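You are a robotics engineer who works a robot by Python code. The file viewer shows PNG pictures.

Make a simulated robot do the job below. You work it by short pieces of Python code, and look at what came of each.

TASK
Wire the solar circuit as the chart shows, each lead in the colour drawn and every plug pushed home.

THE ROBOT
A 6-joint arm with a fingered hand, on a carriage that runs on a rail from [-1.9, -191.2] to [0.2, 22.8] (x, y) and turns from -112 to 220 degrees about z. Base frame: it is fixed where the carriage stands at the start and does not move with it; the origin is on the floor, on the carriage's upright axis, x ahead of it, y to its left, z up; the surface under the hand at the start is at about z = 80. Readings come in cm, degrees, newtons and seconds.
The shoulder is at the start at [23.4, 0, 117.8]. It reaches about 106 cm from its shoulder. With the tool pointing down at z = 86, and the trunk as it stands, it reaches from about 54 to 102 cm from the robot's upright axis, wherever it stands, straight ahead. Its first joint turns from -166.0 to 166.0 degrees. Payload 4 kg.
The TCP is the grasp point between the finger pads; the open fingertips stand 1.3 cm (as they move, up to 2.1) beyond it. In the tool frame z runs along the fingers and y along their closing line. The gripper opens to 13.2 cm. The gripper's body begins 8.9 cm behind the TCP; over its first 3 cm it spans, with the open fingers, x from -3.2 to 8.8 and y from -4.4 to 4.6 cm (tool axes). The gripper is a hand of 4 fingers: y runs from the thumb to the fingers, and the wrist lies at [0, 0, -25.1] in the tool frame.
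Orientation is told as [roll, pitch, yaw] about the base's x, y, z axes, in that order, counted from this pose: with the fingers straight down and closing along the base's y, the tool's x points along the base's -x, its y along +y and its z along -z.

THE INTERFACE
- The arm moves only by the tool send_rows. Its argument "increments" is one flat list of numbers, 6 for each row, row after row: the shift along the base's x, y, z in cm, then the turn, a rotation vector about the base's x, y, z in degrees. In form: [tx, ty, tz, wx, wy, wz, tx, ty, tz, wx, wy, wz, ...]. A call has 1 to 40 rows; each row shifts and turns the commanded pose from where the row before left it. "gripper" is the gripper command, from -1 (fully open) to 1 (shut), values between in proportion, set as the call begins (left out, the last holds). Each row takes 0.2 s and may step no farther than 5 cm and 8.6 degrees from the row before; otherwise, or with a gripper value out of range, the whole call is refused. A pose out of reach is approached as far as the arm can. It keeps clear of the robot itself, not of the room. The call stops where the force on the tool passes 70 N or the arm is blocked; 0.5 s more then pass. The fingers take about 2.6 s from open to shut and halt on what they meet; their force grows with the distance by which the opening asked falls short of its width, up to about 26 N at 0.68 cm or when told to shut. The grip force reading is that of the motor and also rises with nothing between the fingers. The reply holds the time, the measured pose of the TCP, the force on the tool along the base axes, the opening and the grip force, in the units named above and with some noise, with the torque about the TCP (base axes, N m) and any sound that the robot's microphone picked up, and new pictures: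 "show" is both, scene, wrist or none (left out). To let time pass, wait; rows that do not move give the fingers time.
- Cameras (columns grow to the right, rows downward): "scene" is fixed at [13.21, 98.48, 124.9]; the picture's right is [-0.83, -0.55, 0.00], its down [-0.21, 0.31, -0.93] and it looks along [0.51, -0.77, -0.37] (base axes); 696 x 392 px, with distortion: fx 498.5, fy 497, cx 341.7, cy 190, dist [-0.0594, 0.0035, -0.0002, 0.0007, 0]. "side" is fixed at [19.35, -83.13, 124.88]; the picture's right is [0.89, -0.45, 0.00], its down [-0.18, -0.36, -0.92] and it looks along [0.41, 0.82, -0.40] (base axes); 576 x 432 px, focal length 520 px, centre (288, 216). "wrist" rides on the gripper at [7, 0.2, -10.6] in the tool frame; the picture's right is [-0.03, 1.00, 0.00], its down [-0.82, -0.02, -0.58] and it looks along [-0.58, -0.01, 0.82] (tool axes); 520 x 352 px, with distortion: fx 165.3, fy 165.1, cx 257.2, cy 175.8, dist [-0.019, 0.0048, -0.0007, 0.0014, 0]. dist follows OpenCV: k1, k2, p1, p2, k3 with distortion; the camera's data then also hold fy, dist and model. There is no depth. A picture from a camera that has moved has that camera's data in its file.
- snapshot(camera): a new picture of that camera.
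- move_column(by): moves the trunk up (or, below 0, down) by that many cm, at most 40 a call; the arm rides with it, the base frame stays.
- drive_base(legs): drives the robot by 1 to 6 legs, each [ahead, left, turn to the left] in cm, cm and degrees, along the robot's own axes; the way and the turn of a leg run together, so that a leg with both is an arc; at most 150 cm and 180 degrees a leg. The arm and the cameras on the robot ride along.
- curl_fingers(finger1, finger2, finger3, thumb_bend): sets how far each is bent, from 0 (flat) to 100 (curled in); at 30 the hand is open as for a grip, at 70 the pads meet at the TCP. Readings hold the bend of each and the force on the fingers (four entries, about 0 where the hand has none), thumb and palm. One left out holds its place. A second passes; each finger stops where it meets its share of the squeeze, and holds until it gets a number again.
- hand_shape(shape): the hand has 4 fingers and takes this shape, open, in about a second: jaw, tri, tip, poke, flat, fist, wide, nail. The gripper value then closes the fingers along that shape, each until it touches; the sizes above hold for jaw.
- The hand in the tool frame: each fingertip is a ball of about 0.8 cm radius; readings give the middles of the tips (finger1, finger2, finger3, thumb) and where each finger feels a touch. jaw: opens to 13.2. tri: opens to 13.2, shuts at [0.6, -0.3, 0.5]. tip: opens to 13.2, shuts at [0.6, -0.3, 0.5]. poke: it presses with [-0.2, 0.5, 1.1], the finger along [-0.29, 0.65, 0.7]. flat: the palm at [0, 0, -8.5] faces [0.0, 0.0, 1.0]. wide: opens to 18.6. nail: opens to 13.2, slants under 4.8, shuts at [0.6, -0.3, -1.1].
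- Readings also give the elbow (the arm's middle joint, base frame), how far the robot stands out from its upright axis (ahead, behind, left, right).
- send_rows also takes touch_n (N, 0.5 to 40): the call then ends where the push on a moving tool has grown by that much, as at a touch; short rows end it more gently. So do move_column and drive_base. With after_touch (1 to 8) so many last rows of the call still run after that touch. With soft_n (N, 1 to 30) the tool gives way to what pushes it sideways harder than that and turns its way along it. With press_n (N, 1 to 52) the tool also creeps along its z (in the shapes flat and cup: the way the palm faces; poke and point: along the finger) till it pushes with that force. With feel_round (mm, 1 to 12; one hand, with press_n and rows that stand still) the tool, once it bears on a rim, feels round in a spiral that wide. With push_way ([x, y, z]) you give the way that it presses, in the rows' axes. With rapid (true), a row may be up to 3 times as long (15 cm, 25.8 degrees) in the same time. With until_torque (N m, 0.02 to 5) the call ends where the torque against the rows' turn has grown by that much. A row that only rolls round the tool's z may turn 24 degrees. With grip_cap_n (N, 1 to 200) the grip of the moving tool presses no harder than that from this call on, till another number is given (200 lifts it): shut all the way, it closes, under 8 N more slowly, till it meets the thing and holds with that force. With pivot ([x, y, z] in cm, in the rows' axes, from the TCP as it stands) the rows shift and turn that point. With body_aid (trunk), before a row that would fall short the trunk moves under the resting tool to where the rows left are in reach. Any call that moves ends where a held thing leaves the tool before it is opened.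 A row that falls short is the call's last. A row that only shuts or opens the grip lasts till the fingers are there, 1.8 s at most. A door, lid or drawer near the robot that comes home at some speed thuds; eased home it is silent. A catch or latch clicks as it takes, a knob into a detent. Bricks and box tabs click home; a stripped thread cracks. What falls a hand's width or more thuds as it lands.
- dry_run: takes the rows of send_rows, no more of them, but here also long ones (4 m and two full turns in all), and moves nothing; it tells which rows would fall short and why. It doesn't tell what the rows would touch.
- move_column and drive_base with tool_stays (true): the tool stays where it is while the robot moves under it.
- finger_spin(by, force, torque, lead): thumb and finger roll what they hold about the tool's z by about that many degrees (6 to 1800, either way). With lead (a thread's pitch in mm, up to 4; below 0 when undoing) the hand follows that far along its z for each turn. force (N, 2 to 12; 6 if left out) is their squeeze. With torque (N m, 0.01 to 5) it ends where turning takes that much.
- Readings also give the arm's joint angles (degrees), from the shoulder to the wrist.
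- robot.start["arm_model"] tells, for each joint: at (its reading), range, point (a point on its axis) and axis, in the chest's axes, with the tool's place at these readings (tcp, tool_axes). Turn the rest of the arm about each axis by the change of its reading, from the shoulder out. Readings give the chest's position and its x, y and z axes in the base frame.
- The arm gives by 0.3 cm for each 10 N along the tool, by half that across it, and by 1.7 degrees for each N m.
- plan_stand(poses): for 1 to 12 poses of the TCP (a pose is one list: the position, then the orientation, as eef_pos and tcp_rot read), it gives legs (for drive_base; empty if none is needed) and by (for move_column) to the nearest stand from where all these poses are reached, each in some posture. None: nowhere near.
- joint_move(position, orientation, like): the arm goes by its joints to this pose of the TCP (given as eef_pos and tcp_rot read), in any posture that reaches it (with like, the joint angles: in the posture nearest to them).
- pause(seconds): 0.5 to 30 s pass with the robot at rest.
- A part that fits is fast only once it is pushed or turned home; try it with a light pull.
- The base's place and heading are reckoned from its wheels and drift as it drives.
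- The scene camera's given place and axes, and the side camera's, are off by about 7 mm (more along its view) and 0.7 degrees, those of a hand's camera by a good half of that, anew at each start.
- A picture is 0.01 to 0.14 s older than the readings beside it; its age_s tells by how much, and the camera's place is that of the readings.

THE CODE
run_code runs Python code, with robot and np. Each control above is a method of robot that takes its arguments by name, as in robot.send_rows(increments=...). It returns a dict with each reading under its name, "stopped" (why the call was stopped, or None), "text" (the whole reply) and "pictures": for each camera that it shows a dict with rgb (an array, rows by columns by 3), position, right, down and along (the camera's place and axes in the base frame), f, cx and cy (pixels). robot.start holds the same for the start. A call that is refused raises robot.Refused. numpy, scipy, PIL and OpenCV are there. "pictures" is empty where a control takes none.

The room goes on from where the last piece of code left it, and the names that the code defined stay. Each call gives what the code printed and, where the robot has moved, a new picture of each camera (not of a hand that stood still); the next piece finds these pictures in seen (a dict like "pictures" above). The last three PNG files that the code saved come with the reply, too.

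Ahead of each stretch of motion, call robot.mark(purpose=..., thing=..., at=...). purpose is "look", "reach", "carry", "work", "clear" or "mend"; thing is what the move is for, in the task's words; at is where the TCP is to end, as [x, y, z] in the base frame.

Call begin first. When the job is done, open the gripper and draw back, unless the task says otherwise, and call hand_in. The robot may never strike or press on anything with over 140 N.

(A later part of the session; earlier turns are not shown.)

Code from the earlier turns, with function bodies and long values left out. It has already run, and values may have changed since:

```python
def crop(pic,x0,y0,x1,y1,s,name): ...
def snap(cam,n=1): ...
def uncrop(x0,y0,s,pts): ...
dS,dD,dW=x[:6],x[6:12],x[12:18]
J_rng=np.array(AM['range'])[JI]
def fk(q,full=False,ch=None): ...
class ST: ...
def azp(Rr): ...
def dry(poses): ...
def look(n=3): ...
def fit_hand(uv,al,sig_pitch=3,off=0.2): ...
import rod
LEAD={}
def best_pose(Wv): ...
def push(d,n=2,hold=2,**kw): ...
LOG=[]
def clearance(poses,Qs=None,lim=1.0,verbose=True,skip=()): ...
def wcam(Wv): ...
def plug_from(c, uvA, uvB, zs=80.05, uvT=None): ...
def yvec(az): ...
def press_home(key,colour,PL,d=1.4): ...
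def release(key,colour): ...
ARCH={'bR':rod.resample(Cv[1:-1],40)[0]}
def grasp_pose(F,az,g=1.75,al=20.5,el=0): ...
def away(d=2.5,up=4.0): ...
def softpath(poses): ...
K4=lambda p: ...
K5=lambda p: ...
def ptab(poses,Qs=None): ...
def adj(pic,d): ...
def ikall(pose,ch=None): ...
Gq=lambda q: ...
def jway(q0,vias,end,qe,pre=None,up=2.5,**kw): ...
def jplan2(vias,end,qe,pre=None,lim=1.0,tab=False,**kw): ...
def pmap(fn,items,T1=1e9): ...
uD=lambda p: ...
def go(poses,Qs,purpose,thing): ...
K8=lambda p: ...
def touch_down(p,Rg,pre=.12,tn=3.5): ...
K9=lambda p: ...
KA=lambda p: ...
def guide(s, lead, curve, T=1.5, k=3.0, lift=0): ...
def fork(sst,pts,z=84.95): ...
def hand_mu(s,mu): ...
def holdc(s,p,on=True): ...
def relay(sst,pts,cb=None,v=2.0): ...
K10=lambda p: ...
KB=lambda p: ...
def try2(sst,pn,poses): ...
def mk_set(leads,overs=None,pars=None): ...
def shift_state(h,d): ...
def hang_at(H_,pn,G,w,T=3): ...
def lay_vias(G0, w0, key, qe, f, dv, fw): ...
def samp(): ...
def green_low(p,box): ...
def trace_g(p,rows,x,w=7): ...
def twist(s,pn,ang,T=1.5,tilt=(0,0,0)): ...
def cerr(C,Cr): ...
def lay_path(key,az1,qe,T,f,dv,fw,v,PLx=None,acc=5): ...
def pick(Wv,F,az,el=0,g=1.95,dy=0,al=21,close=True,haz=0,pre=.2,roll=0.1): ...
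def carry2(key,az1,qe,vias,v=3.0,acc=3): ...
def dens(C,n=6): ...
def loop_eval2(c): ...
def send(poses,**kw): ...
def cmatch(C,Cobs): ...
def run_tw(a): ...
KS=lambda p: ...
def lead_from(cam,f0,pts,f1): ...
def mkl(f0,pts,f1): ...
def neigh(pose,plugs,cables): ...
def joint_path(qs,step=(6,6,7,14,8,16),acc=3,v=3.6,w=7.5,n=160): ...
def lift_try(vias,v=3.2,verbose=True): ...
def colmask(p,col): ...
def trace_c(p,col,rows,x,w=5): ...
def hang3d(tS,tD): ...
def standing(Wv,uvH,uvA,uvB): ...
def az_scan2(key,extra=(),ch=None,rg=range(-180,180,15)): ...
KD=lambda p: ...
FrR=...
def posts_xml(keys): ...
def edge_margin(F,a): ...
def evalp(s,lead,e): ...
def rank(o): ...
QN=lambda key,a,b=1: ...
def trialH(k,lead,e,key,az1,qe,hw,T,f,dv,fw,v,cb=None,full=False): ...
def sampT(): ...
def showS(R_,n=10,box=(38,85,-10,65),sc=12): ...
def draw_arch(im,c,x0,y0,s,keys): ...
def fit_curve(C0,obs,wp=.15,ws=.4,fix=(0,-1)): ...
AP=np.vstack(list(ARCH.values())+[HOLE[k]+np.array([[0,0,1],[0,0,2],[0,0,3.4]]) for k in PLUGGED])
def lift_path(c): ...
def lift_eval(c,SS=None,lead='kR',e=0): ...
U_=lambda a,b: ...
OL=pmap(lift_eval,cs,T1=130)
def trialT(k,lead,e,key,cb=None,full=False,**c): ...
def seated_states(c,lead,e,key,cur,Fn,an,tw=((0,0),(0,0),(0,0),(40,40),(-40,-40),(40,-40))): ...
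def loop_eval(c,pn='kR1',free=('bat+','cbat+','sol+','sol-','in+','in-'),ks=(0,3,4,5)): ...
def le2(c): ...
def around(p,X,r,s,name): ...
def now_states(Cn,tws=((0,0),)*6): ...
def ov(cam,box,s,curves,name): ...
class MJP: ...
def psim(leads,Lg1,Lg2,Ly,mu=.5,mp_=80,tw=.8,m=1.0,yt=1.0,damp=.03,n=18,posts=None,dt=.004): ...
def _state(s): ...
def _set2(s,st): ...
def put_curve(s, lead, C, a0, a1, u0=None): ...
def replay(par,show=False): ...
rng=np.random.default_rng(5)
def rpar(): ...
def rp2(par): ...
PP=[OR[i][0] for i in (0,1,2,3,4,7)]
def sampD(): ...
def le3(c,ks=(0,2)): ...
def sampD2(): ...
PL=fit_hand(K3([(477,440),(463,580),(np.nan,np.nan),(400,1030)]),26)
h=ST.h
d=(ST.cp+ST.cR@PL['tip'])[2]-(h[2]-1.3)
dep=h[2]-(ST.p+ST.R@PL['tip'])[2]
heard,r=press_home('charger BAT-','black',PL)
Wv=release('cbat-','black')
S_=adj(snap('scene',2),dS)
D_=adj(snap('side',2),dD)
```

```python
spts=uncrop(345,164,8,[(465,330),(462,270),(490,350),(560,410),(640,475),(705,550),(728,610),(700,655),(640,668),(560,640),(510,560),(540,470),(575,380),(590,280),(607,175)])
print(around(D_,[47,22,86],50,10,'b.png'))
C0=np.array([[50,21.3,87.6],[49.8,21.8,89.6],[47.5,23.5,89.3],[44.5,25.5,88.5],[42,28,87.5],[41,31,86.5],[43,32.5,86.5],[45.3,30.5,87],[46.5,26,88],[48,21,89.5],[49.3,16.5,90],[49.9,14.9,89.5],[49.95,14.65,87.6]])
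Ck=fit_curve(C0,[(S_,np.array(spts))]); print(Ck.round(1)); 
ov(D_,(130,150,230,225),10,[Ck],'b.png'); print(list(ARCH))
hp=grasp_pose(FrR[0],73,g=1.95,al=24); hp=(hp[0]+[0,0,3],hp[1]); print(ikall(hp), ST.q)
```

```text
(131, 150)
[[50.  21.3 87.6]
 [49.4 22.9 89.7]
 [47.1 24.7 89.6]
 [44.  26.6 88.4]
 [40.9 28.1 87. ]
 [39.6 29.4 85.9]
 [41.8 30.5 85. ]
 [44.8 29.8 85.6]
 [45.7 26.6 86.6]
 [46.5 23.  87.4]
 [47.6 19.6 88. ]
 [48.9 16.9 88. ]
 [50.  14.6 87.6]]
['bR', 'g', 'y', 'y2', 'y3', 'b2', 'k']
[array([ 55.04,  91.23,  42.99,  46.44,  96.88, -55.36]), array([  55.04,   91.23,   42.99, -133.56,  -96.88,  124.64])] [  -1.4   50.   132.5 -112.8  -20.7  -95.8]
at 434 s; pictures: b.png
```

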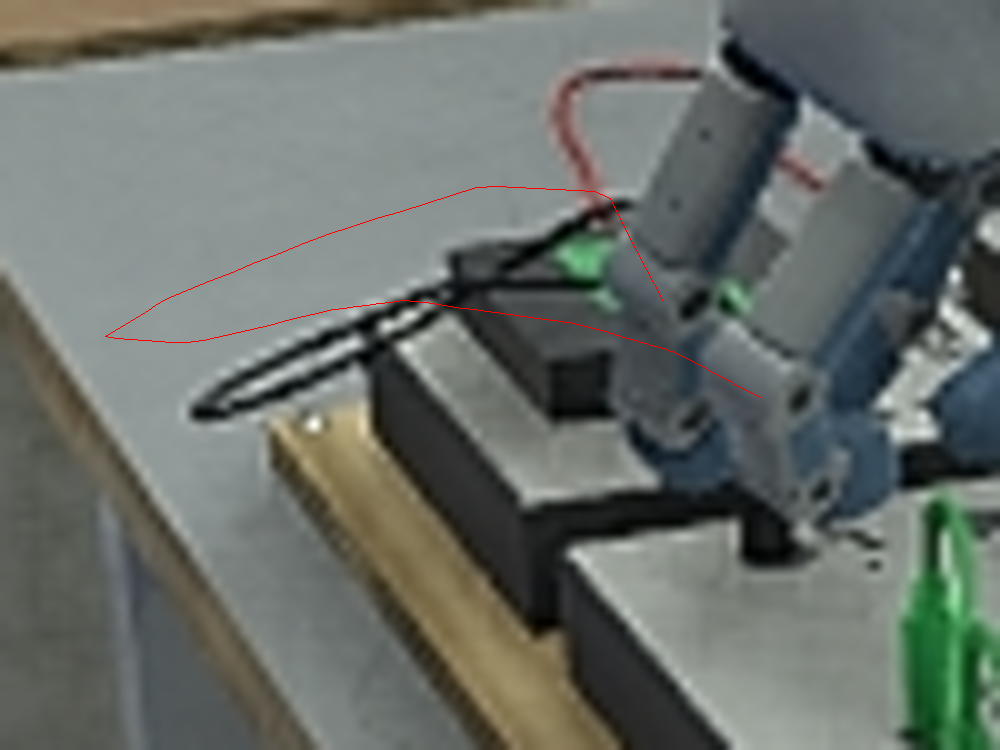

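```python
dpts=uncrop(130,150,10,[(630,205),(590,215),(500,265),(420,305),(330,335),(250,370),(200,410),(280,395),(370,345),(470,295),(590,285)])
C0=np.array([[50,21.3,87.6],[49.8,21.8,89.6],[47.8,23,88.3],[45.5,24.3,86.5],[43,26,84.5],[42,28,83],[43.5,29.5,83],[45.3,29,84.3],[46.5,26,86],[48,21,88.3],[49.3,16.8,90],[49.9,14.9,89.6],[49.95,14.65,87.6]])
Ck=fit_curve(C0,[(S_,np.array(spts)),(D_,np.array(dpts))],wp=.4); print(Ck.round(1).tolist())
ARCH['k']=dens(Ck,3)
qe=ikall(hp)[0]
for vias in ([([54,7,100],(-75,-2,-85)),([62,-20,102],(0,55,-68))],[([55,4,101],(-65,5,-85)),([63,-26,99],(15,65,-62))]):
    poses,Qs=jplan2(vias,hp,qe,pre=away(1.5,4.5),up=2.5,v=3.4,w=8.2,acc=3,tab=True)
```

```text
[[50.0, 21.3, 87.6], [49.7, 22.3, 89.6], [48.4, 23.8, 88.6], [44.7, 24.1, 86.9], [41.1, 25.8, 84.5], [41.2, 28.1, 84.2], [42.4, 29.3, 84.5], [44.8, 29.3, 85.1], [46.1, 26.7, 85.2], [46.8, 22.5, 87.0], [47.9, 18.6, 89.2], [49.1, 15.8, 89.7], [50.0, 14.6, 87.6]]
rows 36 margin [109.  27.   1.  44.  18.  75.] q6 nearest 0: 2.0 end [ 55.  91.  43.  46.  97. -55.]
close: [(('tip', 'plug cbat-'), (0.62, 0)), (('dist', 'plug cbat-'), (0.95, 0))]
soft [1, 2, 4, 5, 6, 7, 8, 9, 10, 10, 10, 11, 11, 12, 12, 12, 11, 11, 11, 11, 11, 11, 11, 11, 10, 9, 7, 6, 5, 4, 4, 4, 5, 5, 4, 4]
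0 [50.28 14.44 88.46] [-60. 112.] roll -0 [  -1.   49.  133. -115.  -21.  -94.]
1 [50.71 13.87 90.42] [-61. 112.] roll -0 [  -0.   45.  134. -120.  -22.  -89.]
2 [51.42 12.85 92.75] [-67. 109.] roll -1 [   1.   41.  136. -119.  -21.  -84.]
3 [51.96 11.99 94.04] [-74. 107.] roll -2 [   2.   38.  139. -113.  -18.  -84.]
4 [52.45 11.08 95.15] [-81. 104.] roll -3 [   2.   35.  141. -106.  -15.  -84.]
5 [52.93 10.11 96.28] [-88. 102.] roll -4 [  1.  32. 143. -99. -12. -84.]
6 [53.41  9.09 97.43] [-95.  99.] roll -5 [  1.  29. 145. -91.  -9. -84.]
7 [53.9   7.99 98.54] [-102.   97.] roll -7 [  0.  27. 146. -84.  -6. -85.]
8 [54.42  6.66 99.41] [-109.   95.] roll -8 [ -0.  25. 146. -77.  -2. -84.]
9 [55.02  4.9  99.94] [-116.   93.] roll -10 [ -0.  24. 146. -70.   2. -84.]
10 [ 55.6    2.94 100.2 ] [-124.   90.] roll -11 [  0.  24. 145. -64.   6. -83.]
11 [ 56.16   0.95 100.38] [-131.   88.] roll -11 [  1.  24. 143. -59.  10. -81.]
12 [ 56.71  -1.   100.54] [-139.   86.] roll -12 [  2.  25. 141. -54.  14. -80.]
13 [ 57.23  -2.88 100.69] [-147.   85.] roll -13 [  3.  25. 139. -48.  18. -79.]
14 [ 57.71  -4.71 100.83] [-154.   84.] roll -14 [  4.  26. 136. -43.  22. -78.]
15 [ 58.18  -6.47 100.97] [-162.   83.] roll -14 [  6.  27. 133. -39.  26. -77.]
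16 [ 58.62  -8.17 101.1 ] [-170.   82.] roll -14 [  8.  29. 130. -34.  29. -76.]
17 [ 59.04  -9.81 101.22] [-178.   81.] roll -14 [ 10.  30. 127. -29.  33. -75.]
18 [ 59.47 -11.42 101.33] [174.  80.] roll -14 [ 12.  31. 123. -25.  36. -74.]
19 [ 59.9  -13.   101.43] [166.  80.] roll -13 [ 15.  32. 120. -20.  40. -73.]
20 [ 60.32 -14.55 101.53] [158.  79.] roll -12 [ 18.  34. 116. -16.  43. -72.]
21 [ 60.75 -16.09 101.62] [150.  78.] roll -11 [ 20.  35. 113. -11.  46. -71.]
22 [ 61.2  -17.64 101.66] [142.  76.] roll -9 [ 23.  37. 109.  -7.  50. -70.]
23 [ 61.68 -19.16 101.53] [135.  74.] roll -8 [ 26.  39. 105.  -2.  53. -68.]
24 [ 62.14 -20.59 100.91] [128.  71.] roll -6 [ 29.  42. 101.   2.  57. -67.]
25 [ 62.58 -21.9   99.7 ] [121.  67.] roll -5 [ 32.  45.  96.   7.  61. -66.]
26 [ 63.01 -23.15  98.25] [114.  63.] roll -4 [ 35.  50.  92.  11.  65. -65.]
27 [ 63.47 -24.4   96.73] [108.  59.] roll -4 [ 38.  54.  87.  15.  69. -64.]
28 [ 63.96 -25.68  95.15] [101.  54.] roll -3 [ 41.  58.  82.  20.  73. -63.]
29 [ 64.44 -27.01  93.55] [95. 48.] roll -3 [ 44.  63.  76.  25.  77. -62.]
30 [ 64.92 -28.45  91.95] [89. 43.] roll -2 [ 47.  68.  71.  29.  81. -60.]
31 [ 65.58 -30.01  90.19] [84. 37.] roll -2 [ 49.  74.  64.  35.  86. -59.]
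32 [ 66.16 -31.48  88.45] [79. 32.] roll -1 [ 52.  79.  57.  40.  90. -58.]
33 [ 66.38 -32.81  86.66] [75. 27.] roll -0 [ 54.  85.  50.  44.  94. -56.]
34 [ 66.36 -33.32  84.91] [73. 25.] roll -0 [ 55.  89.  45.  46.  96. -56.]
35 [ 66.32 -33.41  83.82] [73. 24.] roll -0 [ 55.  91.  43.  46.  97. -55.]
rows 35 margin [109.  27.   1.  44.  18.  75.] q6 nearest 0: 1.9 end [ 55.  91.  43.  46.  97. -55.]
close: [(('tip', 'plug cbat-'), (0.68, 0))]
soft [1, 2, 4, 5, 6, 7, 8, 9, 10, 10, 11, 11, 12, 12, 11, 11, 10, 10, 10, 10, 9, 9, 9, 8, 8, 8, 8, 7, 5, 5, 5, 5, 5, 4, 4]
0 [50.31 14.42 88.55] [-60. 112.] roll -0 [  -1.   48.  133. -115.  -21.  -94.]
1 [50.78 13.72 90.68] [-62. 112.] roll -0 [   0.   45.  134. -120.  -22.  -88.]
2 [51.57 12.47 92.91] [-69. 109.] roll -1 [   1.   40.  137. -118.  -20.  -84.]
3 [52.18 11.34 94.14] [-76. 106.] roll -2 [   2.   37.  139. -111.  -17.  -84.]
4 [52.73 10.14 95.25] [-84. 103.] roll -3 [   2.   34.  142. -104.  -13.  -84.]
5 [53.28  8.87 96.39] [-91.  99.] roll -4 [  2.  31. 143. -96. -10. -84.]
6 [53.84  7.56 97.57] [-99.  97.] roll -6 [  1.  28. 145. -88.  -6. -84.]
7 [54.4   6.2  98.76] [-106.   94.] roll -8 [  0.  26. 146. -80.  -2. -85.]
8 [54.96  4.79 99.81] [-114.   92.] roll -10 [ -0.  24. 146. -72.   2. -85.]
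9 [ 55.54   3.15 100.49] [-122.   90.] roll -11 [ -0.  23. 145. -65.   6. -84.]
10 [ 56.11   1.3  100.71] [-129.   89.] roll -12 [  0.  23. 143. -59.  10. -83.]
11 [ 56.61  -0.63 100.68] [-137.   87.] roll -12 [  1.  24. 141. -54.  14. -82.]
12 [ 57.07  -2.54 100.58] [-145.   85.] roll -13 [  3.  25. 139. -48.  17. -80.]
13 [ 57.53  -4.41 100.47] [-153.   84.] roll -13 [  4.  27. 136. -44.  21. -79.]
14 [ 57.95  -6.22 100.36] [-161.   83.] roll -13 [  6.  28. 133. -39.  25. -77.]
15 [ 58.34  -7.95 100.24] [-170.   81.] roll -14 [  8.  30. 130. -34.  28. -76.]
16 [ 58.74  -9.66 100.12] [-178.   81.] roll -13 [ 10.  31. 127. -29.  32. -75.]
17 [ 59.13 -11.33 100.  ] [174.  80.] roll -13 [ 13.  33. 124. -25.  35. -73.]
18 [ 59.52 -12.95  99.88] [166.  79.] roll -13 [ 15.  34. 120. -21.  38. -72.]
19 [ 59.9  -14.54  99.74] [158.  78.] roll -12 [ 18.  36. 117. -16.  42. -71.]
20 [ 60.3  -16.14  99.6 ] [150.  77.] roll -11 [ 21.  38. 113. -12.  45. -70.]
21 [ 60.71 -17.75  99.47] [142.  75.] roll -10 [ 24.  39. 109.  -7.  48. -68.]
22 [ 61.14 -19.35  99.35] [134.  74.] roll -8 [ 27.  41. 105.  -3.  52. -67.]
23 [ 61.58 -20.95  99.2 ] [126.  71.] roll -7 [ 30.  43. 101.   2.  55. -66.]
24 [ 62.03 -22.58  99.03] [118.  69.] roll -6 [ 33.  45.  98.   6.  58. -65.]
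25 [ 62.53 -24.25  98.81] [111.  66.] roll -4 [ 36.  48.  94.  11.  62. -63.]
26 [ 63.08 -25.86  98.19] [104.  62.] roll -3 [ 39.  51.  89.  15.  66. -62.]
27 [ 63.67 -27.18  96.71] [98. 56.] roll -3 [ 42.  55.  84.  20.  70. -61.]
28 [ 64.21 -28.33  94.8 ] [92. 50.] roll -3 [ 45.  61.  78.  25.  75. -60.]
29 [ 64.78 -29.56  92.82] [87. 44.] roll -2 [ 48.  67.  72.  30.  80. -59.]
30 [ 65.55 -30.82  90.76] [82. 38.] roll -2 [ 50.  73.  65.  35.  85. -58.]
31 [ 66.16 -31.98  88.8 ] [78. 32.] roll -1 [ 52.  79.  57.  40.  90. -57.]
32 [ 66.38 -32.98  86.8 ] [75. 27.] roll -0 [ 54.  85.  50.  44.  94. -56.]
33 [ 66.36 -33.36  84.95] [73. 25.] roll -0 [ 55.  89.  45.  46.  96. -56.]
34 [ 66.32 -33.41  83.82] [73. 24.] roll -0 [ 55.  91.  43.  46.  97. -55.]
at 434 s; pictures: none, as the robot has not moved
```

```python
poses,Qs=jplan2([([57,3,100],(-65,5,-85)),([63,-26,99],(15,65,-62))],hp,qe,pre=away(1.5,4.5),up=2.5,v=3.4,w=8.2,acc=3)
r=go(poses,Qs,'reach','red lead plug (battery + to charger BAT+)')
Wv=look(); crop(Wv,225,135,305,225,12,'a.png')
```

```text
rows 36 margin [109.  27.   4.  44.  18.  75.] q6 nearest 0: 1.9 end [ 55.  91.  43.  46.  97. -55.]
close: [(('tip', 'plug cbat-'), (0.61, 0)), (('dist', 'plug cbat-'), (0.94, 0))]
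soft [1, 2, 4, 5, 5, 6, 7, 8, 9, 10, 10, 11, 11, 11, 10, 10, 10, 9, 9, 9, 9, 9, 9, 8, 8, 8, 8, 8, 7, 5, 5, 5, 5, 5, 4, 4]
dry: every row is in reach
fingertips at the last pose, as now bent (base frame): [[68.0, -34.1, 87.9], [68.2, -33.9, 83.8], [64.6, -32.9, 83.8], [64.4, -32.8, 87.8]]
FELL SHORT: ["out of reach, approached as far as the arm can: row 10 (row 10: the arm can't take that pose from this posture; short by 1.1 cm and 5.0 degrees)"]
t 436.6 stop None pos [55.39, 3.05, 98.77] rot [-8.7, -3.6, 70.0] F [-0.3, 0.0, 0.9] w 2.29 g 0.0 ff [0.0, 0.0, 0.0, 0.1, 0.1, 0.1] q [1.6, 27.3, 0.0, 143.4, -86.5, -0.5, -74.6]
   err [-11.01  36.2   13.1 ] [  43.09   92.39 -145.86]
at 437 s; pictures: scene, wrist, side, a.png
```

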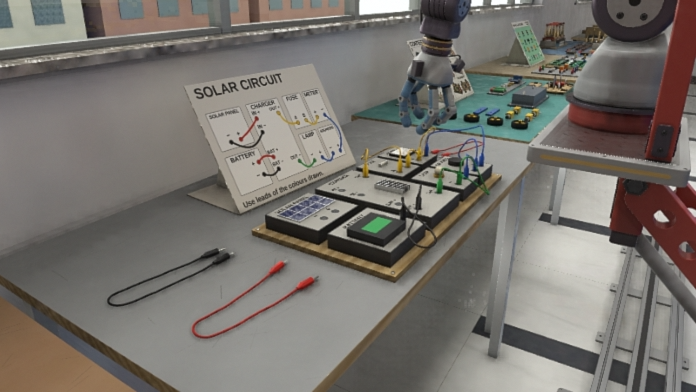

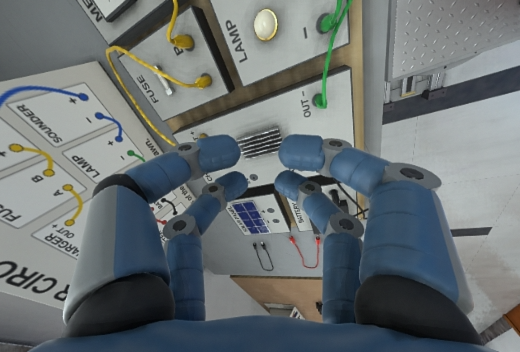

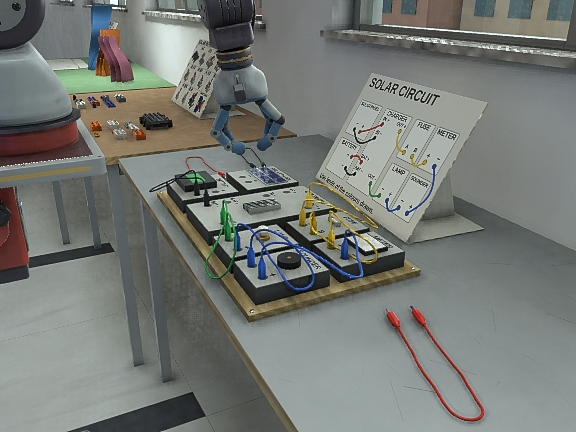

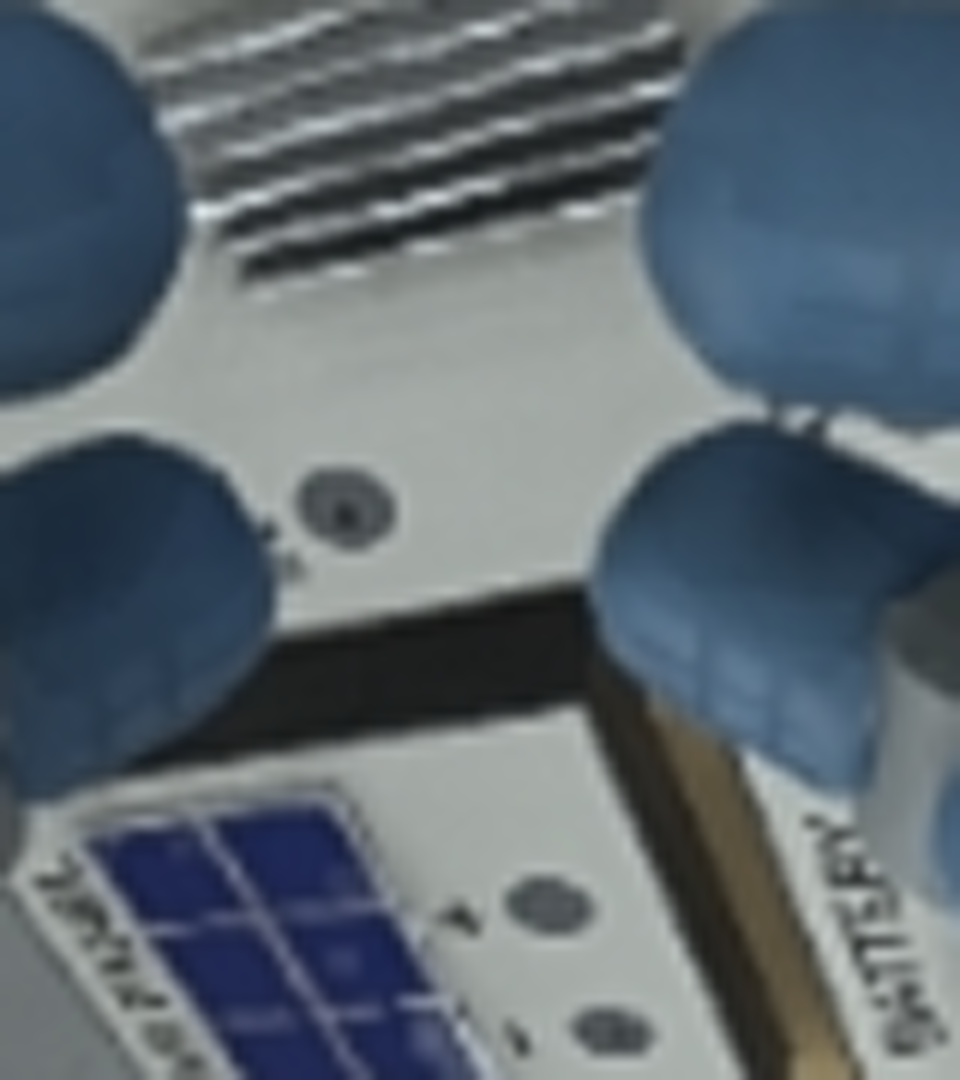

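```python
ST.cp,ST.cR=best_pose(Wv); q0=np.array(ST.q,float); print(fk(q0,ch=ST.chest)[0]-ST.cp)
qa=q0+[1.5,0,-2,2,10,2]; Ga=Gq(qa); print(Ga)
poses,Qs=jway(q0,[(Ga+[0,-1,0],qa[3:]),([59,-10,101],(-45,28,-70)),([63,-26,99],(15,65,-62))],hp,qe,up=2.5,v=3.4,w=8.2,acc=2); poses[-1]=hp
clearance(poses,Qs); softpath(poses); ptab(poses[:8],Qs); print(len(poses))
r=dry(poses)
```

```text
[ 0.13  0.01 -0.05]
[57.8  -0.77 98.91]
close: []
soft [9, 10, 10, 10, 11, 11, 11, 11, 11, 11, 11, 10, 10, 9, 9, 8, 8, 8, 8, 8, 7, 6, 5, 4, 5, 5, 4, 4]
0 [56.71  3.14 98.43] [-113.   91.] roll -10 [  2.  27. 143. -86.   2. -74.]
1 [57.61 -0.25 98.74] [-117.   87.] roll -12 [  4.  27. 142. -84.   7. -73.]
2 [58.25 -2.79 99.17] [-124.   85.] roll -14 [  5.  27. 140. -79.  12. -72.]
3 [58.59 -4.55 99.56] [-132.   83.] roll -16 [  5.  28. 139. -72.  15. -72.]
4 [58.78 -6.06 99.94] [-140.   83.] roll -17 [  5.  28. 137. -66.  18. -71.]
5 [ 58.93  -7.49 100.28] [-148.   82.] roll -17 [  6.  28. 136. -59.  21. -71.]
6 [ 59.08  -8.85 100.58] [-156.   82.] roll -18 [  7.  29. 133. -53.  24. -70.]
7 [ 59.25 -10.17 100.76] [-164.   82.] roll -18 [  8.  29. 131. -47.  27. -70.]
28
dry: every row is in reach
fingertips at the last pose, as now bent (base frame): [[68.1, -34.1, 87.8], [68.3, -33.9, 83.8], [64.7, -32.9, 83.8], [64.5, -32.8, 87.7]]
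at 437 s; pictures: scene, wrist, side
```

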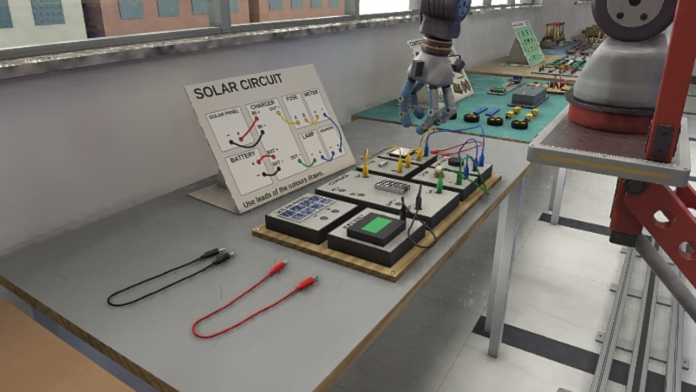

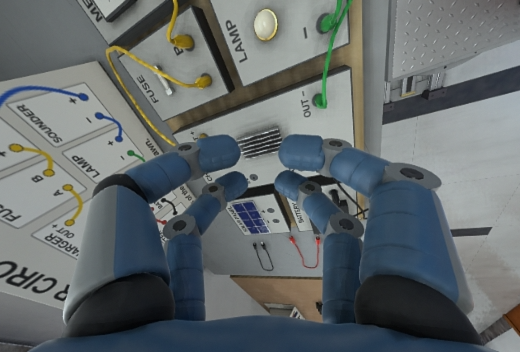

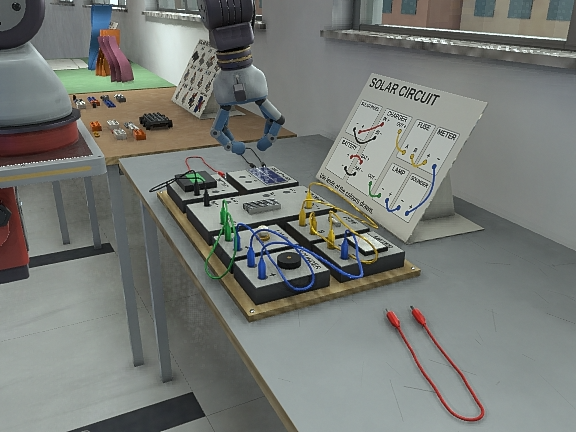

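```python
poses[0]=fk((Qs[1]+Qs[2])/2,ch=ST.chest)
r=go(poses,Qs,'reach','red lead plug (battery + to charger BAT+)')
Wv=look(); crop(Wv,225,135,305,225,12,'a.png')
```

```text
dry: every row is in reach
fingertips at the last pose, as now bent (base frame): [[68.1, -34.1, 87.8], [68.3, -33.9, 83.8], [64.7, -32.9, 83.8], [64.5, -32.8, 87.7]]
t 442.6 stop None pos [66.54, -33.21, 85.72] rot [0.4, 66.2, -106.6] F [-0.8, 0.2, -0.5] w 2.29 g 0.0 ff [0.0, 0.0, 0.0, 0.0, 0.0, 0.1] q [55.1, 91.2, 0.0, 43.0, 46.6, 96.9, -55.4]
   err [ 0.14 -0.06  0.05] [ 0.14 -0.21  0.03]
at 443 s; pictures: scene, wrist, side, a.png
```

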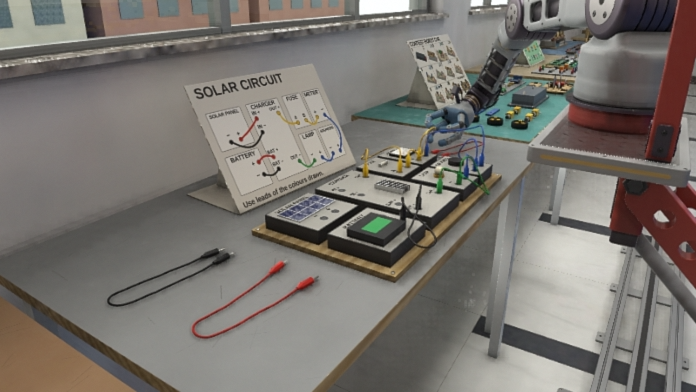

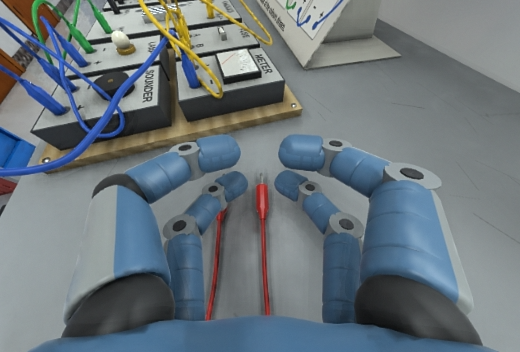

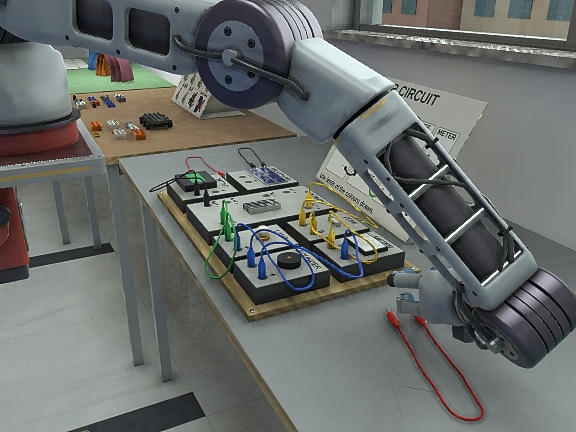

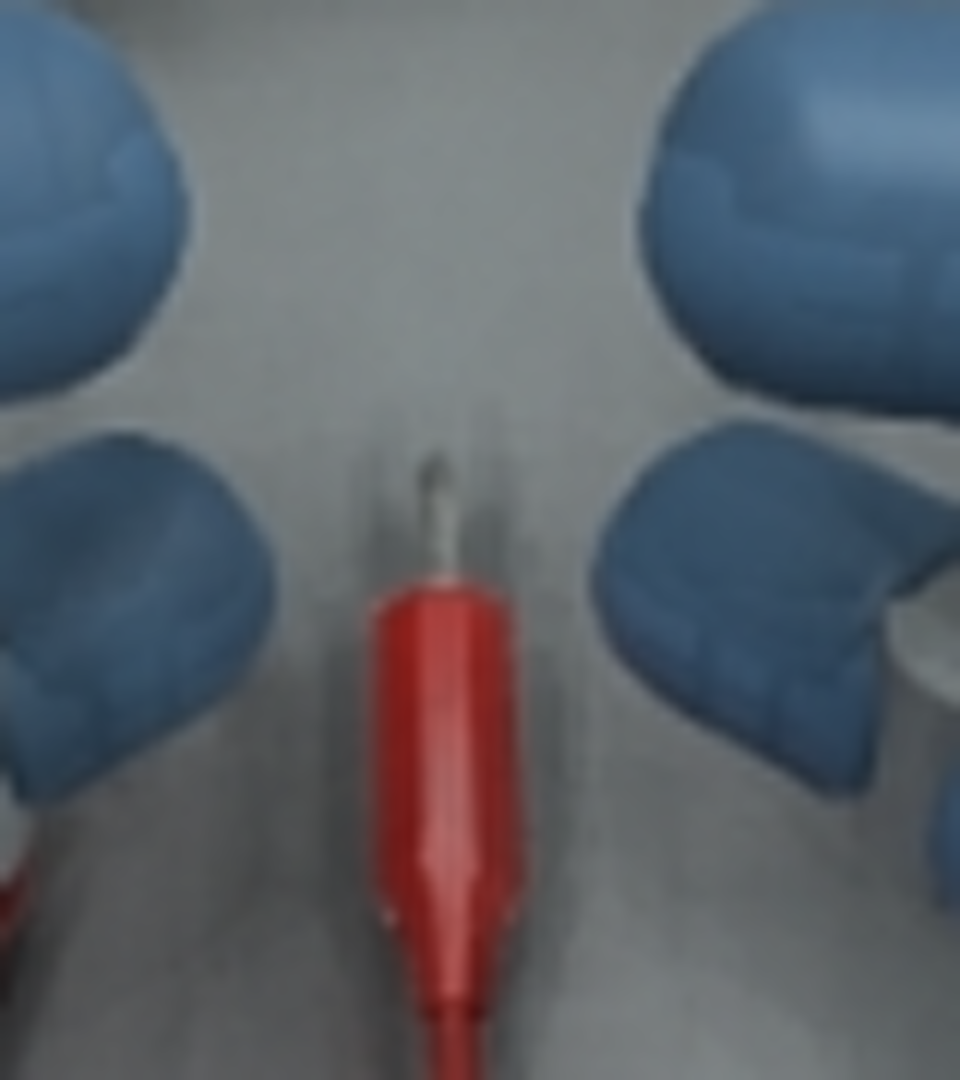

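```python
Fq,azq=plug_from(wcam(Wv),K4([(441,585)]),K4([(455,1010)]),zs=80.05,uvT=K4([(435,455)]))
```

```text
pin 1.57 F [ 66.91 -31.93  80.6 ] az 73.8 len 3.44
at 443 s; pictures: none, as the robot has not moved
```

```python
tw_=FrR[1]+(Fq-FrR[0]); cab=LEAD['rR'][0][-5:]+(Fq-FrR[0])[:2]
for al in (23,25,27,30):
    for dy in (0,.2,.35):
        p,Rg=grasp_pose(Fq,azq,g=1.95,al=al); p=p+dy*yvec(azq); print(al,dy,neigh((p,Rg),[(tw_,73.6)],[cab]),end=' | ')
    print()
```

```text
23 0 [np.float64(-0.12), np.float64(0.34)] | 23 0.2 [np.float64(0.03), np.float64(0.47)] | 23 0.35 [np.float64(0.15), np.float64(0.58)] | 
25 0 [np.float64(-0.09), np.float64(0.38)] | 25 0.2 [np.float64(0.05), np.float64(0.51)] | 25 0.35 [np.float64(0.17), np.float64(0.61)] | 
27 0 [np.float64(-0.07), np.float64(0.42)] | 27 0.2 [np.float64(0.07), np.float64(0.55)] | 27 0.35 [np.float64(0.19), np.float64(0.65)] | 
30 0 [np.float64(-0.03), np.float64(0.48)] | 30 0.2 [np.float64(0.11), np.float64(0.6)] | 30 0.35 [np.float64(0.22), np.float64(0.7)] |
at 443 s; pictures: none, as the robot has not moved
```

```python
robot.mark(purpose='reach',thing='red lead plug',at=list(grasp_pose(Fq,azq,g=1.95,al=24)[0]))
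Wg=pick(Wv,Fq,azq,al=24,dy=0.3)
```

```text
close: [(('dist', 'table'), (-0.15, 0)), (('tip', 'table'), (-0.08, 0))]
t 446.1 stop None pos [66.85, -33.55, 82.67] rot [0.7, 66.1, -105.8] F [0.8, -0.4, 3.9] w 2.3 g 2.2 ff [0.0, 3.1, 1.7, 0.1, 0.0, 0.0] q [55.1, 98.4, 0.0, 31.6, 46.8, 100.0, -52.7]
   err [0.22 0.04 0.8 ] [ 0.02 -0.52 -0.16]
G [ 66.78 -33.81  80.82] mean [0.19, -0.01, 5.37] [None, [-2.33, 1.71, 1.42], [-2.39, -1.7, 1.4], None]
curl 75 bend [70.0, 70.0, 67.0, 52.0] ff [0.1, 4.3, 8.1, 0.1, 0.1, 0.0] F [-1.09, 0.3, 4.46] [[1.79, 1.7, -1.34], [-1.81, 1.05, 0.27], [-1.83, -1.39, 0.48], [1.87, -2.0, -1.12]] [None, [-1.88, 0.39, 0.4], [-2.13, -1.0, 0.83], None] None
at 448 s; pictures: scene, wrist, side, a.png
```

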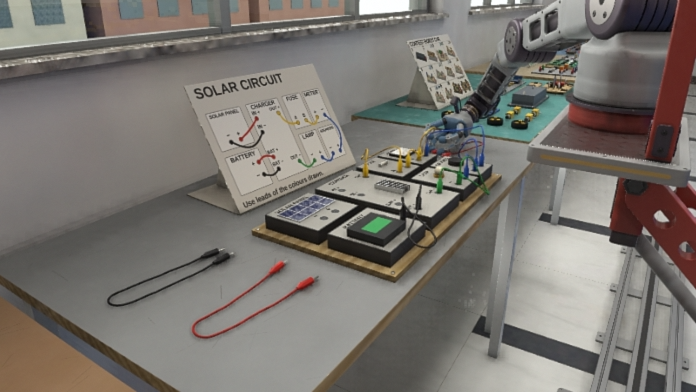

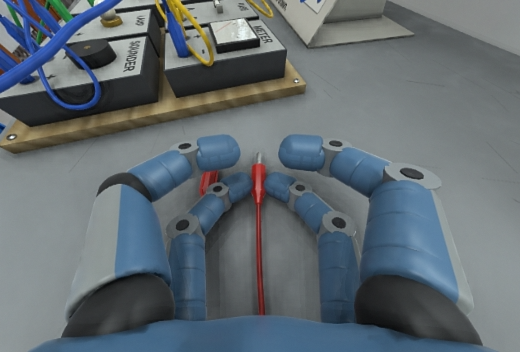

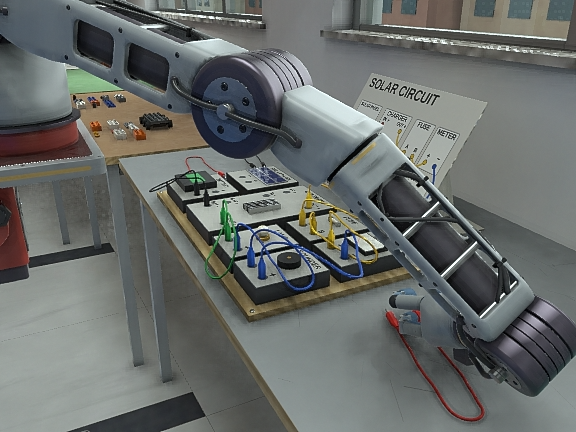

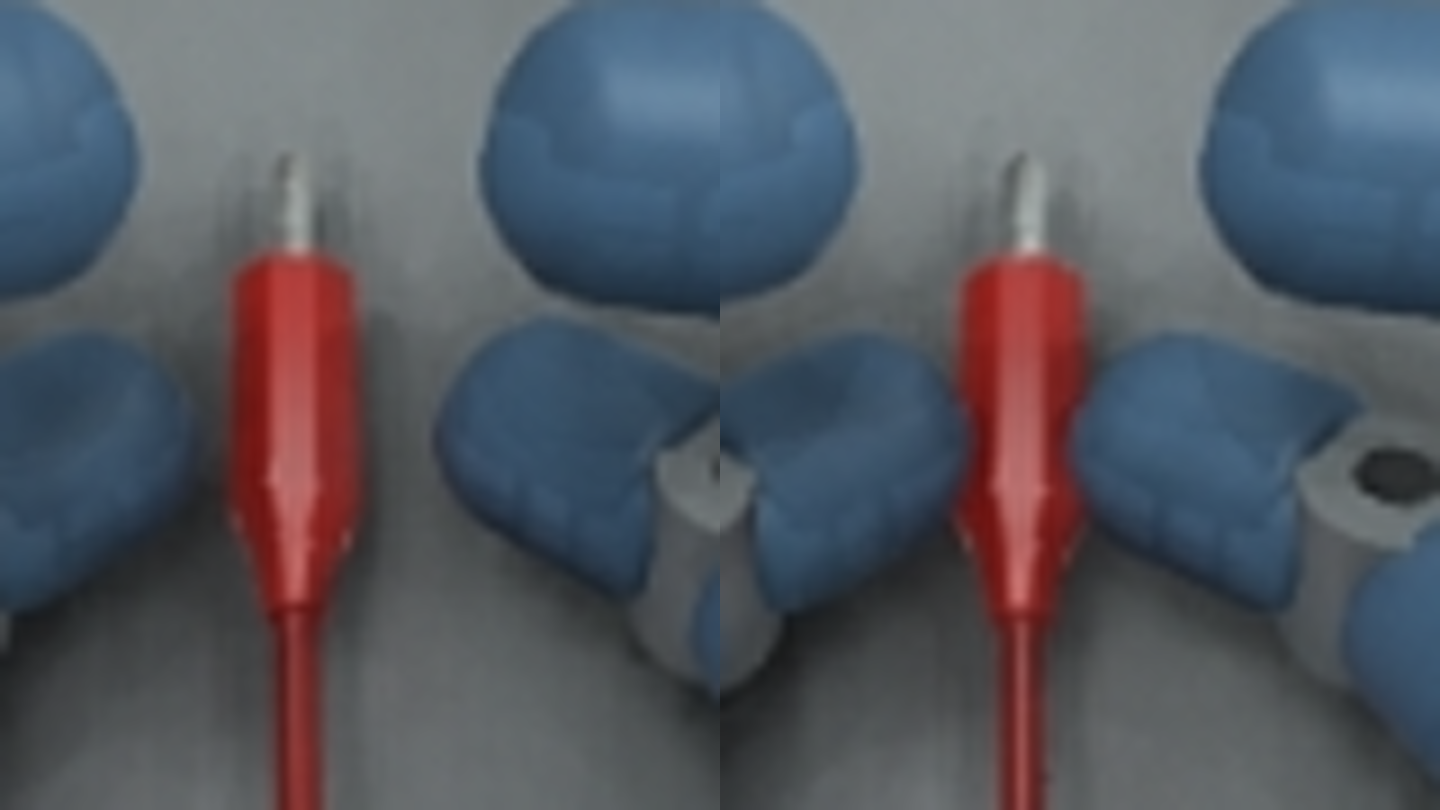

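```python
PL=fit_hand(K5([(1026,152),(1025,256),(1021,490),(1021,618)]),24); print(PL)
LEAD['rR']=(LEAD['rR'][0]+(Fq-FrR[0])[:2],azq,73.6)
def pset(leads,pars=None,posts=None):
    out=[]
    for par in pars or PP:
        s=psim(leads,**par,posts=posts); out.append((s,s.state()))
    return out
SR=pset(['rR']); print([s.plug('rR0')[0].round(1).tolist() for s,_ in SR][:2], rod.resample(LEAD['rR'][0],10)[1])
q_now=np.array(ST.q,float)
AP=np.vstack([AP,ARCH['k']])
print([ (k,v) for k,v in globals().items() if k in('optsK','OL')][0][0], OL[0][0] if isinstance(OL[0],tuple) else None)
print(OL[0])
```

```text
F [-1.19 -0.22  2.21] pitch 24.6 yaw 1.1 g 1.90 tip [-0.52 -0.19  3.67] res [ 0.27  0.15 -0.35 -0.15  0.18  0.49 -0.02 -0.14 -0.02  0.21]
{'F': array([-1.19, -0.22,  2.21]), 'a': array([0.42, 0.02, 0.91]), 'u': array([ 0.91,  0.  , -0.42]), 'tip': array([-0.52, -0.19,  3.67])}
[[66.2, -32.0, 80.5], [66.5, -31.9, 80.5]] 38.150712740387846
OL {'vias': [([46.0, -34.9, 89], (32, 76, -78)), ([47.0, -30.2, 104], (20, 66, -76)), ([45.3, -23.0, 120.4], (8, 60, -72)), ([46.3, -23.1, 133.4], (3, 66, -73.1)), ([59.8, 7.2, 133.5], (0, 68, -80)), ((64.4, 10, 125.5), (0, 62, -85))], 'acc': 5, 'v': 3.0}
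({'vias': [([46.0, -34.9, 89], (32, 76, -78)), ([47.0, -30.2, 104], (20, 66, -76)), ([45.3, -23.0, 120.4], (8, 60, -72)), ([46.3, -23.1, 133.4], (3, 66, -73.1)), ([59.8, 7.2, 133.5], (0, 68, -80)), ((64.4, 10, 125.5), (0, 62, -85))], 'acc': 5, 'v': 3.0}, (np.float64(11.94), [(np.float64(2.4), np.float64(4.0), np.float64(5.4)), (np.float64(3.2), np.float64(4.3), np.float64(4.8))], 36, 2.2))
at 448 s; pictures: none, as the robot has not moved
```

```python
def sampL():
    x,y=rng.uniform(62,70),rng.uniform(-40,-30); z1=rng.uniform(95,108)
    w=lambda f:tuple(np.round(q_now[3:]+(np.array([0,62,-85])-q_now[3:])*f+rng.normal(0,2,3)))
    return dict(vias=[([round(x,1),round(y,1),round(z1,1)],w(.35)),([round(x+rng.uniform(-3,2),1),round(rng.uniform(-36,-24),1),round(rng.uniform(120,127),1)],w(.7)),([round(rng.uniform(62,68),1),round(rng.uniform(-28,-17),1),round(rng.uniform(133,137),1)],w(.85)),([round(rng.uniform(60,65),1),round(rng.uniform(3,9),1),round(rng.uniform(132,136),1)],(0,66,-82)),([64.3,11,126],(0,62,-85))],acc=5,v=round(rng.uniform(2.8,3.8),1))
def lev(c):
    poses,Qs=lift_path(c)
    if Qs[:,2].min()<22 or len(poses)>40: return None
    return lift_eval(c,SR[::2],'rR',0)
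OL=pmap(lev,[sampL() for _ in range(500)],T1=120); OL.sort(key=lambda a:a[1][0]); print(len(OL))
for c,o in OL[:8]: print([v[0] for v in c['vias']],c['v'],'%.1f'%o[0],np.array(o[1]).tolist(),o[2:])
```

```text
118
[[62.8, -39.5, 101.8], [63.6, -28.1, 121.3], [64.4, -25.5, 134.8], [61.3, 5.8, 135.3], [64.3, 11, 126]] 3.0 8.2 [[5.2, 4.9, 2.6], [4.6, 5.6, 2.8]] (37, 5.0)
[[65.9, -37.0, 96.5], [62.9, -28.8, 120.9], [66.3, -21.6, 135.8], [63.9, 7.0, 132.3], [64.3, 11, 126]] 3.4 8.3 [[3.5, 5.5, 3.5], [3.5, 6.1, 2.9]] (32, 5.1)
[[65.7, -39.8, 105.3], [62.8, -28.2, 120.5], [63.9, -27.8, 136.9], [64.4, 3.8, 134.9], [64.3, 11, 126]] 3.4 8.4 [[4.2, 4.5, 4.3], [3.7, 5.3, 4.1]] (34, 5.1)
[[62.1, -37.1, 97.0], [62.2, -29.9, 125.8], [64.8, -27.5, 134.5], [63.9, 5.5, 133.9], [64.3, 11, 126]] 3.5 9.1 [[3.4, 5.7, 5.0], [3.5, 5.8, 3.7]] (32, 4.9)
[[63.8, -37.0, 102.2], [64.1, -25.1, 125.1], [67.2, -24.1, 136.8], [63.9, 4.1, 135.3], [64.3, 11, 126]] 3.4 9.1 [[3.7, 5.1, 5.0], [3.6, 5.5, 5.6]] (33, 5.0)
[[65.0, -35.6, 104.5], [62.5, -25.3, 127.0], [68.0, -25.3, 134.0], [60.7, 3.2, 135.4], [64.3, 11, 126]] 3.3 9.4 [[4.6, 5.0, 6.1], [4.5, 5.8, 5.4]] (33, 5.0)
[[62.4, -34.7, 102.0], [63.0, -28.0, 123.3], [62.4, -19.6, 134.6], [64.4, 3.5, 133.0], [64.3, 11, 126]] 3.3 9.6 [[3.1, 4.8, 5.5], [3.4, 5.1, 4.0]] (31, 4.8)
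[[63.8, -33.6, 98.5], [64.1, -28.4, 123.0], [63.1, -20.8, 134.9], [62.1, 6.6, 133.2], [64.3, 11, 126]] 3.3 9.7 [[3.9, 5.9, 6.5], [3.5, 6.2, 4.9]] (32, 4.8)
at 448 s; pictures: none, as the robot has not moved
```

```python
c=OL[0][0]; print(c)
poses,Qs=lift_path(c); print(len(poses),np.minimum(Qs-J_rng[:,0],J_rng[:,1]-Qs).min(0).round(0),np.abs(Qs[:,4]).min()); clearance(poses[1:],Qs[1:],2.0); softpath(poses); ptab(poses[::3],np.r_[Qs[:1],Qs[1::3]])
print(lift_eval(c,SR[1::2],'rR',0))
Wv=look(1); print(LOG[-1]['finger forces'], ST.cp, ST.p)
r=dry(poses)
```

```text
{'vias': [([62.8, -39.5, 101.8], (np.float64(30.0), np.float64(90.0), np.float64(-64.0))), ([63.6, -28.1, 121.3], (np.float64(16.0), np.float64(75.0), np.float64(-75.0))), ([64.4, -25.5, 134.8], (np.float64(8.0), np.float64(65.0), np.float64(-84.0))), ([61.3, 5.8, 135.3], (0, 66, -82)), ([64.3, 11, 126], (0, 62, -85))], 'acc': 5, 'v': 3.0}
37 [108.  20.  30. 117.  15.  87.] 62.0
close: [(('dist', 'table'), (1.66, 0)), (('tip', 'table'), (1.73, 0))]
soft [5, 5, 5, 6, 7, 7, 9, 11, 13, 15, 17, 19, 21, 23, 25, 28, 30, 33, 36, 39, 42, 43, 43, 44, 44, 45, 45, 45, 45, 45, 45, 44, 41, 39, 38, 37, 36]
0 [ 66.54 -33.96  81.37] [73. 24.] roll -0 [ 55.  97.  33.  46. 100. -53.]
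1 [ 66.11 -35.08  86.5 ] [75. 27.] roll 1 [ 55.  88.  43.  43.  97. -55.]
2 [ 64.32 -37.51  94.86] [81. 36.] roll 4 [ 55.  74.  55.  36.  93. -60.]
3 [ 63.04 -38.56 103.4 ] [88. 47.] roll 7 [ 55.  60.  65.  29.  89. -65.]
4 [ 63.32 -34.21 111.06] [99. 57.] roll 9 [ 50.  46.  77.  23.  83. -69.]
5 [ 63.62 -29.69 118.76] [111.  69.] roll 10 [ 44.  32.  87.  18.  77. -74.]
6 [ 64.04 -26.97 127.46] [125.  85.] roll 11 [ 39.  19.  93.  12.  70. -79.]
7 [ 64.25 -22.88 134.79] [139.  99.] roll 8 [ 33.   8.  98.   7.  65. -84.]
8 [ 63.37 -13.95 135.  ] [148.  98.] roll 6 [ 24.   2. 104.   5.  65. -83.]
9 [ 62.48  -4.94 135.13] [160.  98.] roll 4 [ 12.  -2. 108.   3.  66. -83.]
10 [ 61.65   4.15 135.1 ] [172.  98.] roll 2 [ -0.  -5. 111.   0.  66. -82.]
11 [ 63.62   9.28 129.1 ] [-179.   93.] roll 0 [ -7.   3. 111.   0.  63. -84.]
12 [ 64.3  11.  126. ] [-176.   90.] roll 0 [ -9.   7. 110.   0.  62. -85.]
(np.float64(9.035), [(np.float64(4.6), np.float64(5.2), np.float64(5.2)), (np.float64(5.8), np.float64(4.5), np.float64(4.5))], 37, 5.0)
[0.1, 4.3, 8.1, 0.1, 0.1, 0.0] [ 66.8  -33.59  82.6 ] [ 66.76 -33.55  82.69]
dry: every row is in reach
fingertips at the last pose, as now bent (base frame): [[60.5, 12.6, 127.7], [64.2, 12.0, 126.1], [64.4, 9.6, 126.0], [60.8, 8.8, 127.5]]
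at 448 s; pictures: scene, wrist, side
```

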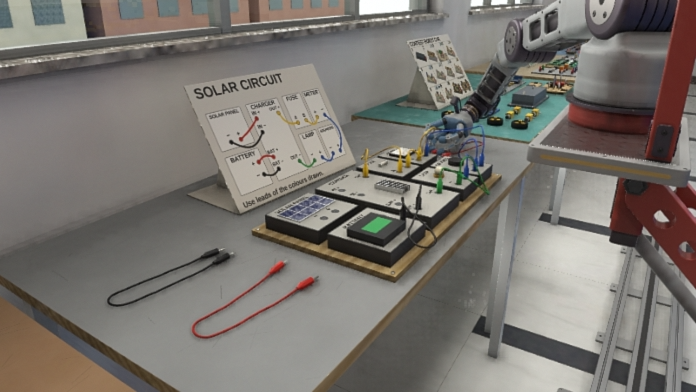

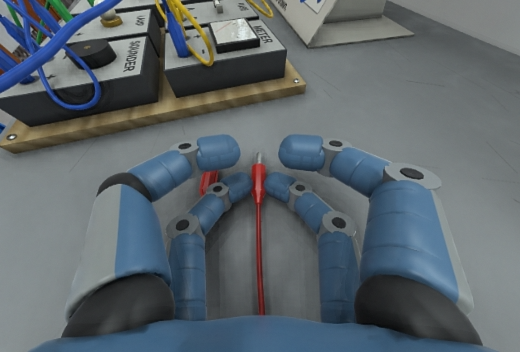

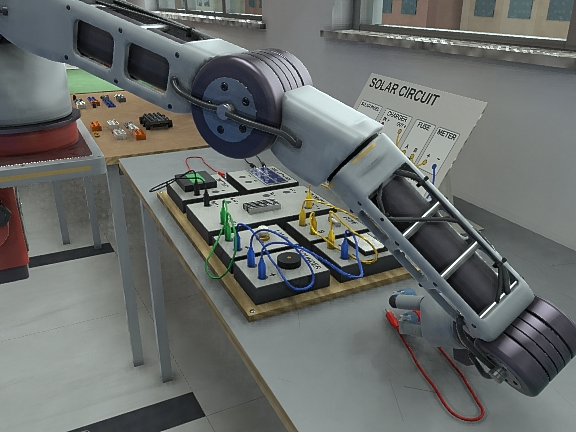

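```python
POSES_R1=[(ST.cp.copy(),ST.cR.copy())]+list(poses)
r=go(poses,Qs,'carry','red lead to battery +')
Wv=look(1); S_=adj(snap('scene',1),dS); D_=adj(snap('side',1),dD)
print(around(S_,[69,11,92],70,7,'a.png'),around(D_,[69,11,92],70,7,'b.png'))
```

```text
dry: every row is in reach
fingertips at the last pose, as now bent (base frame): [[60.5, 12.6, 127.7], [64.2, 12.0, 126.1], [64.4, 9.6, 126.0], [60.8, 8.8, 127.5]]
t 455.4 stop None pos [62.56, 10.83, 126.4] rot [0.0, -0.1, 4.3] F [-0.1, 0.3, -0.2] w 2.29 g 4.6 ff [0.1, 4.1, 4.2, 0.0, 0.0, 0.1] q [-8.9, 7.7, 0.0, 110.2, -0.2, 62.0, -85.0]
   err [ 0.06 -0.05 -0.1 ] [-0.01  0.01  0.37]
(276, 99) (226, 108)
at 456 s; pictures: scene, wrist, side, a.png, b.png
```

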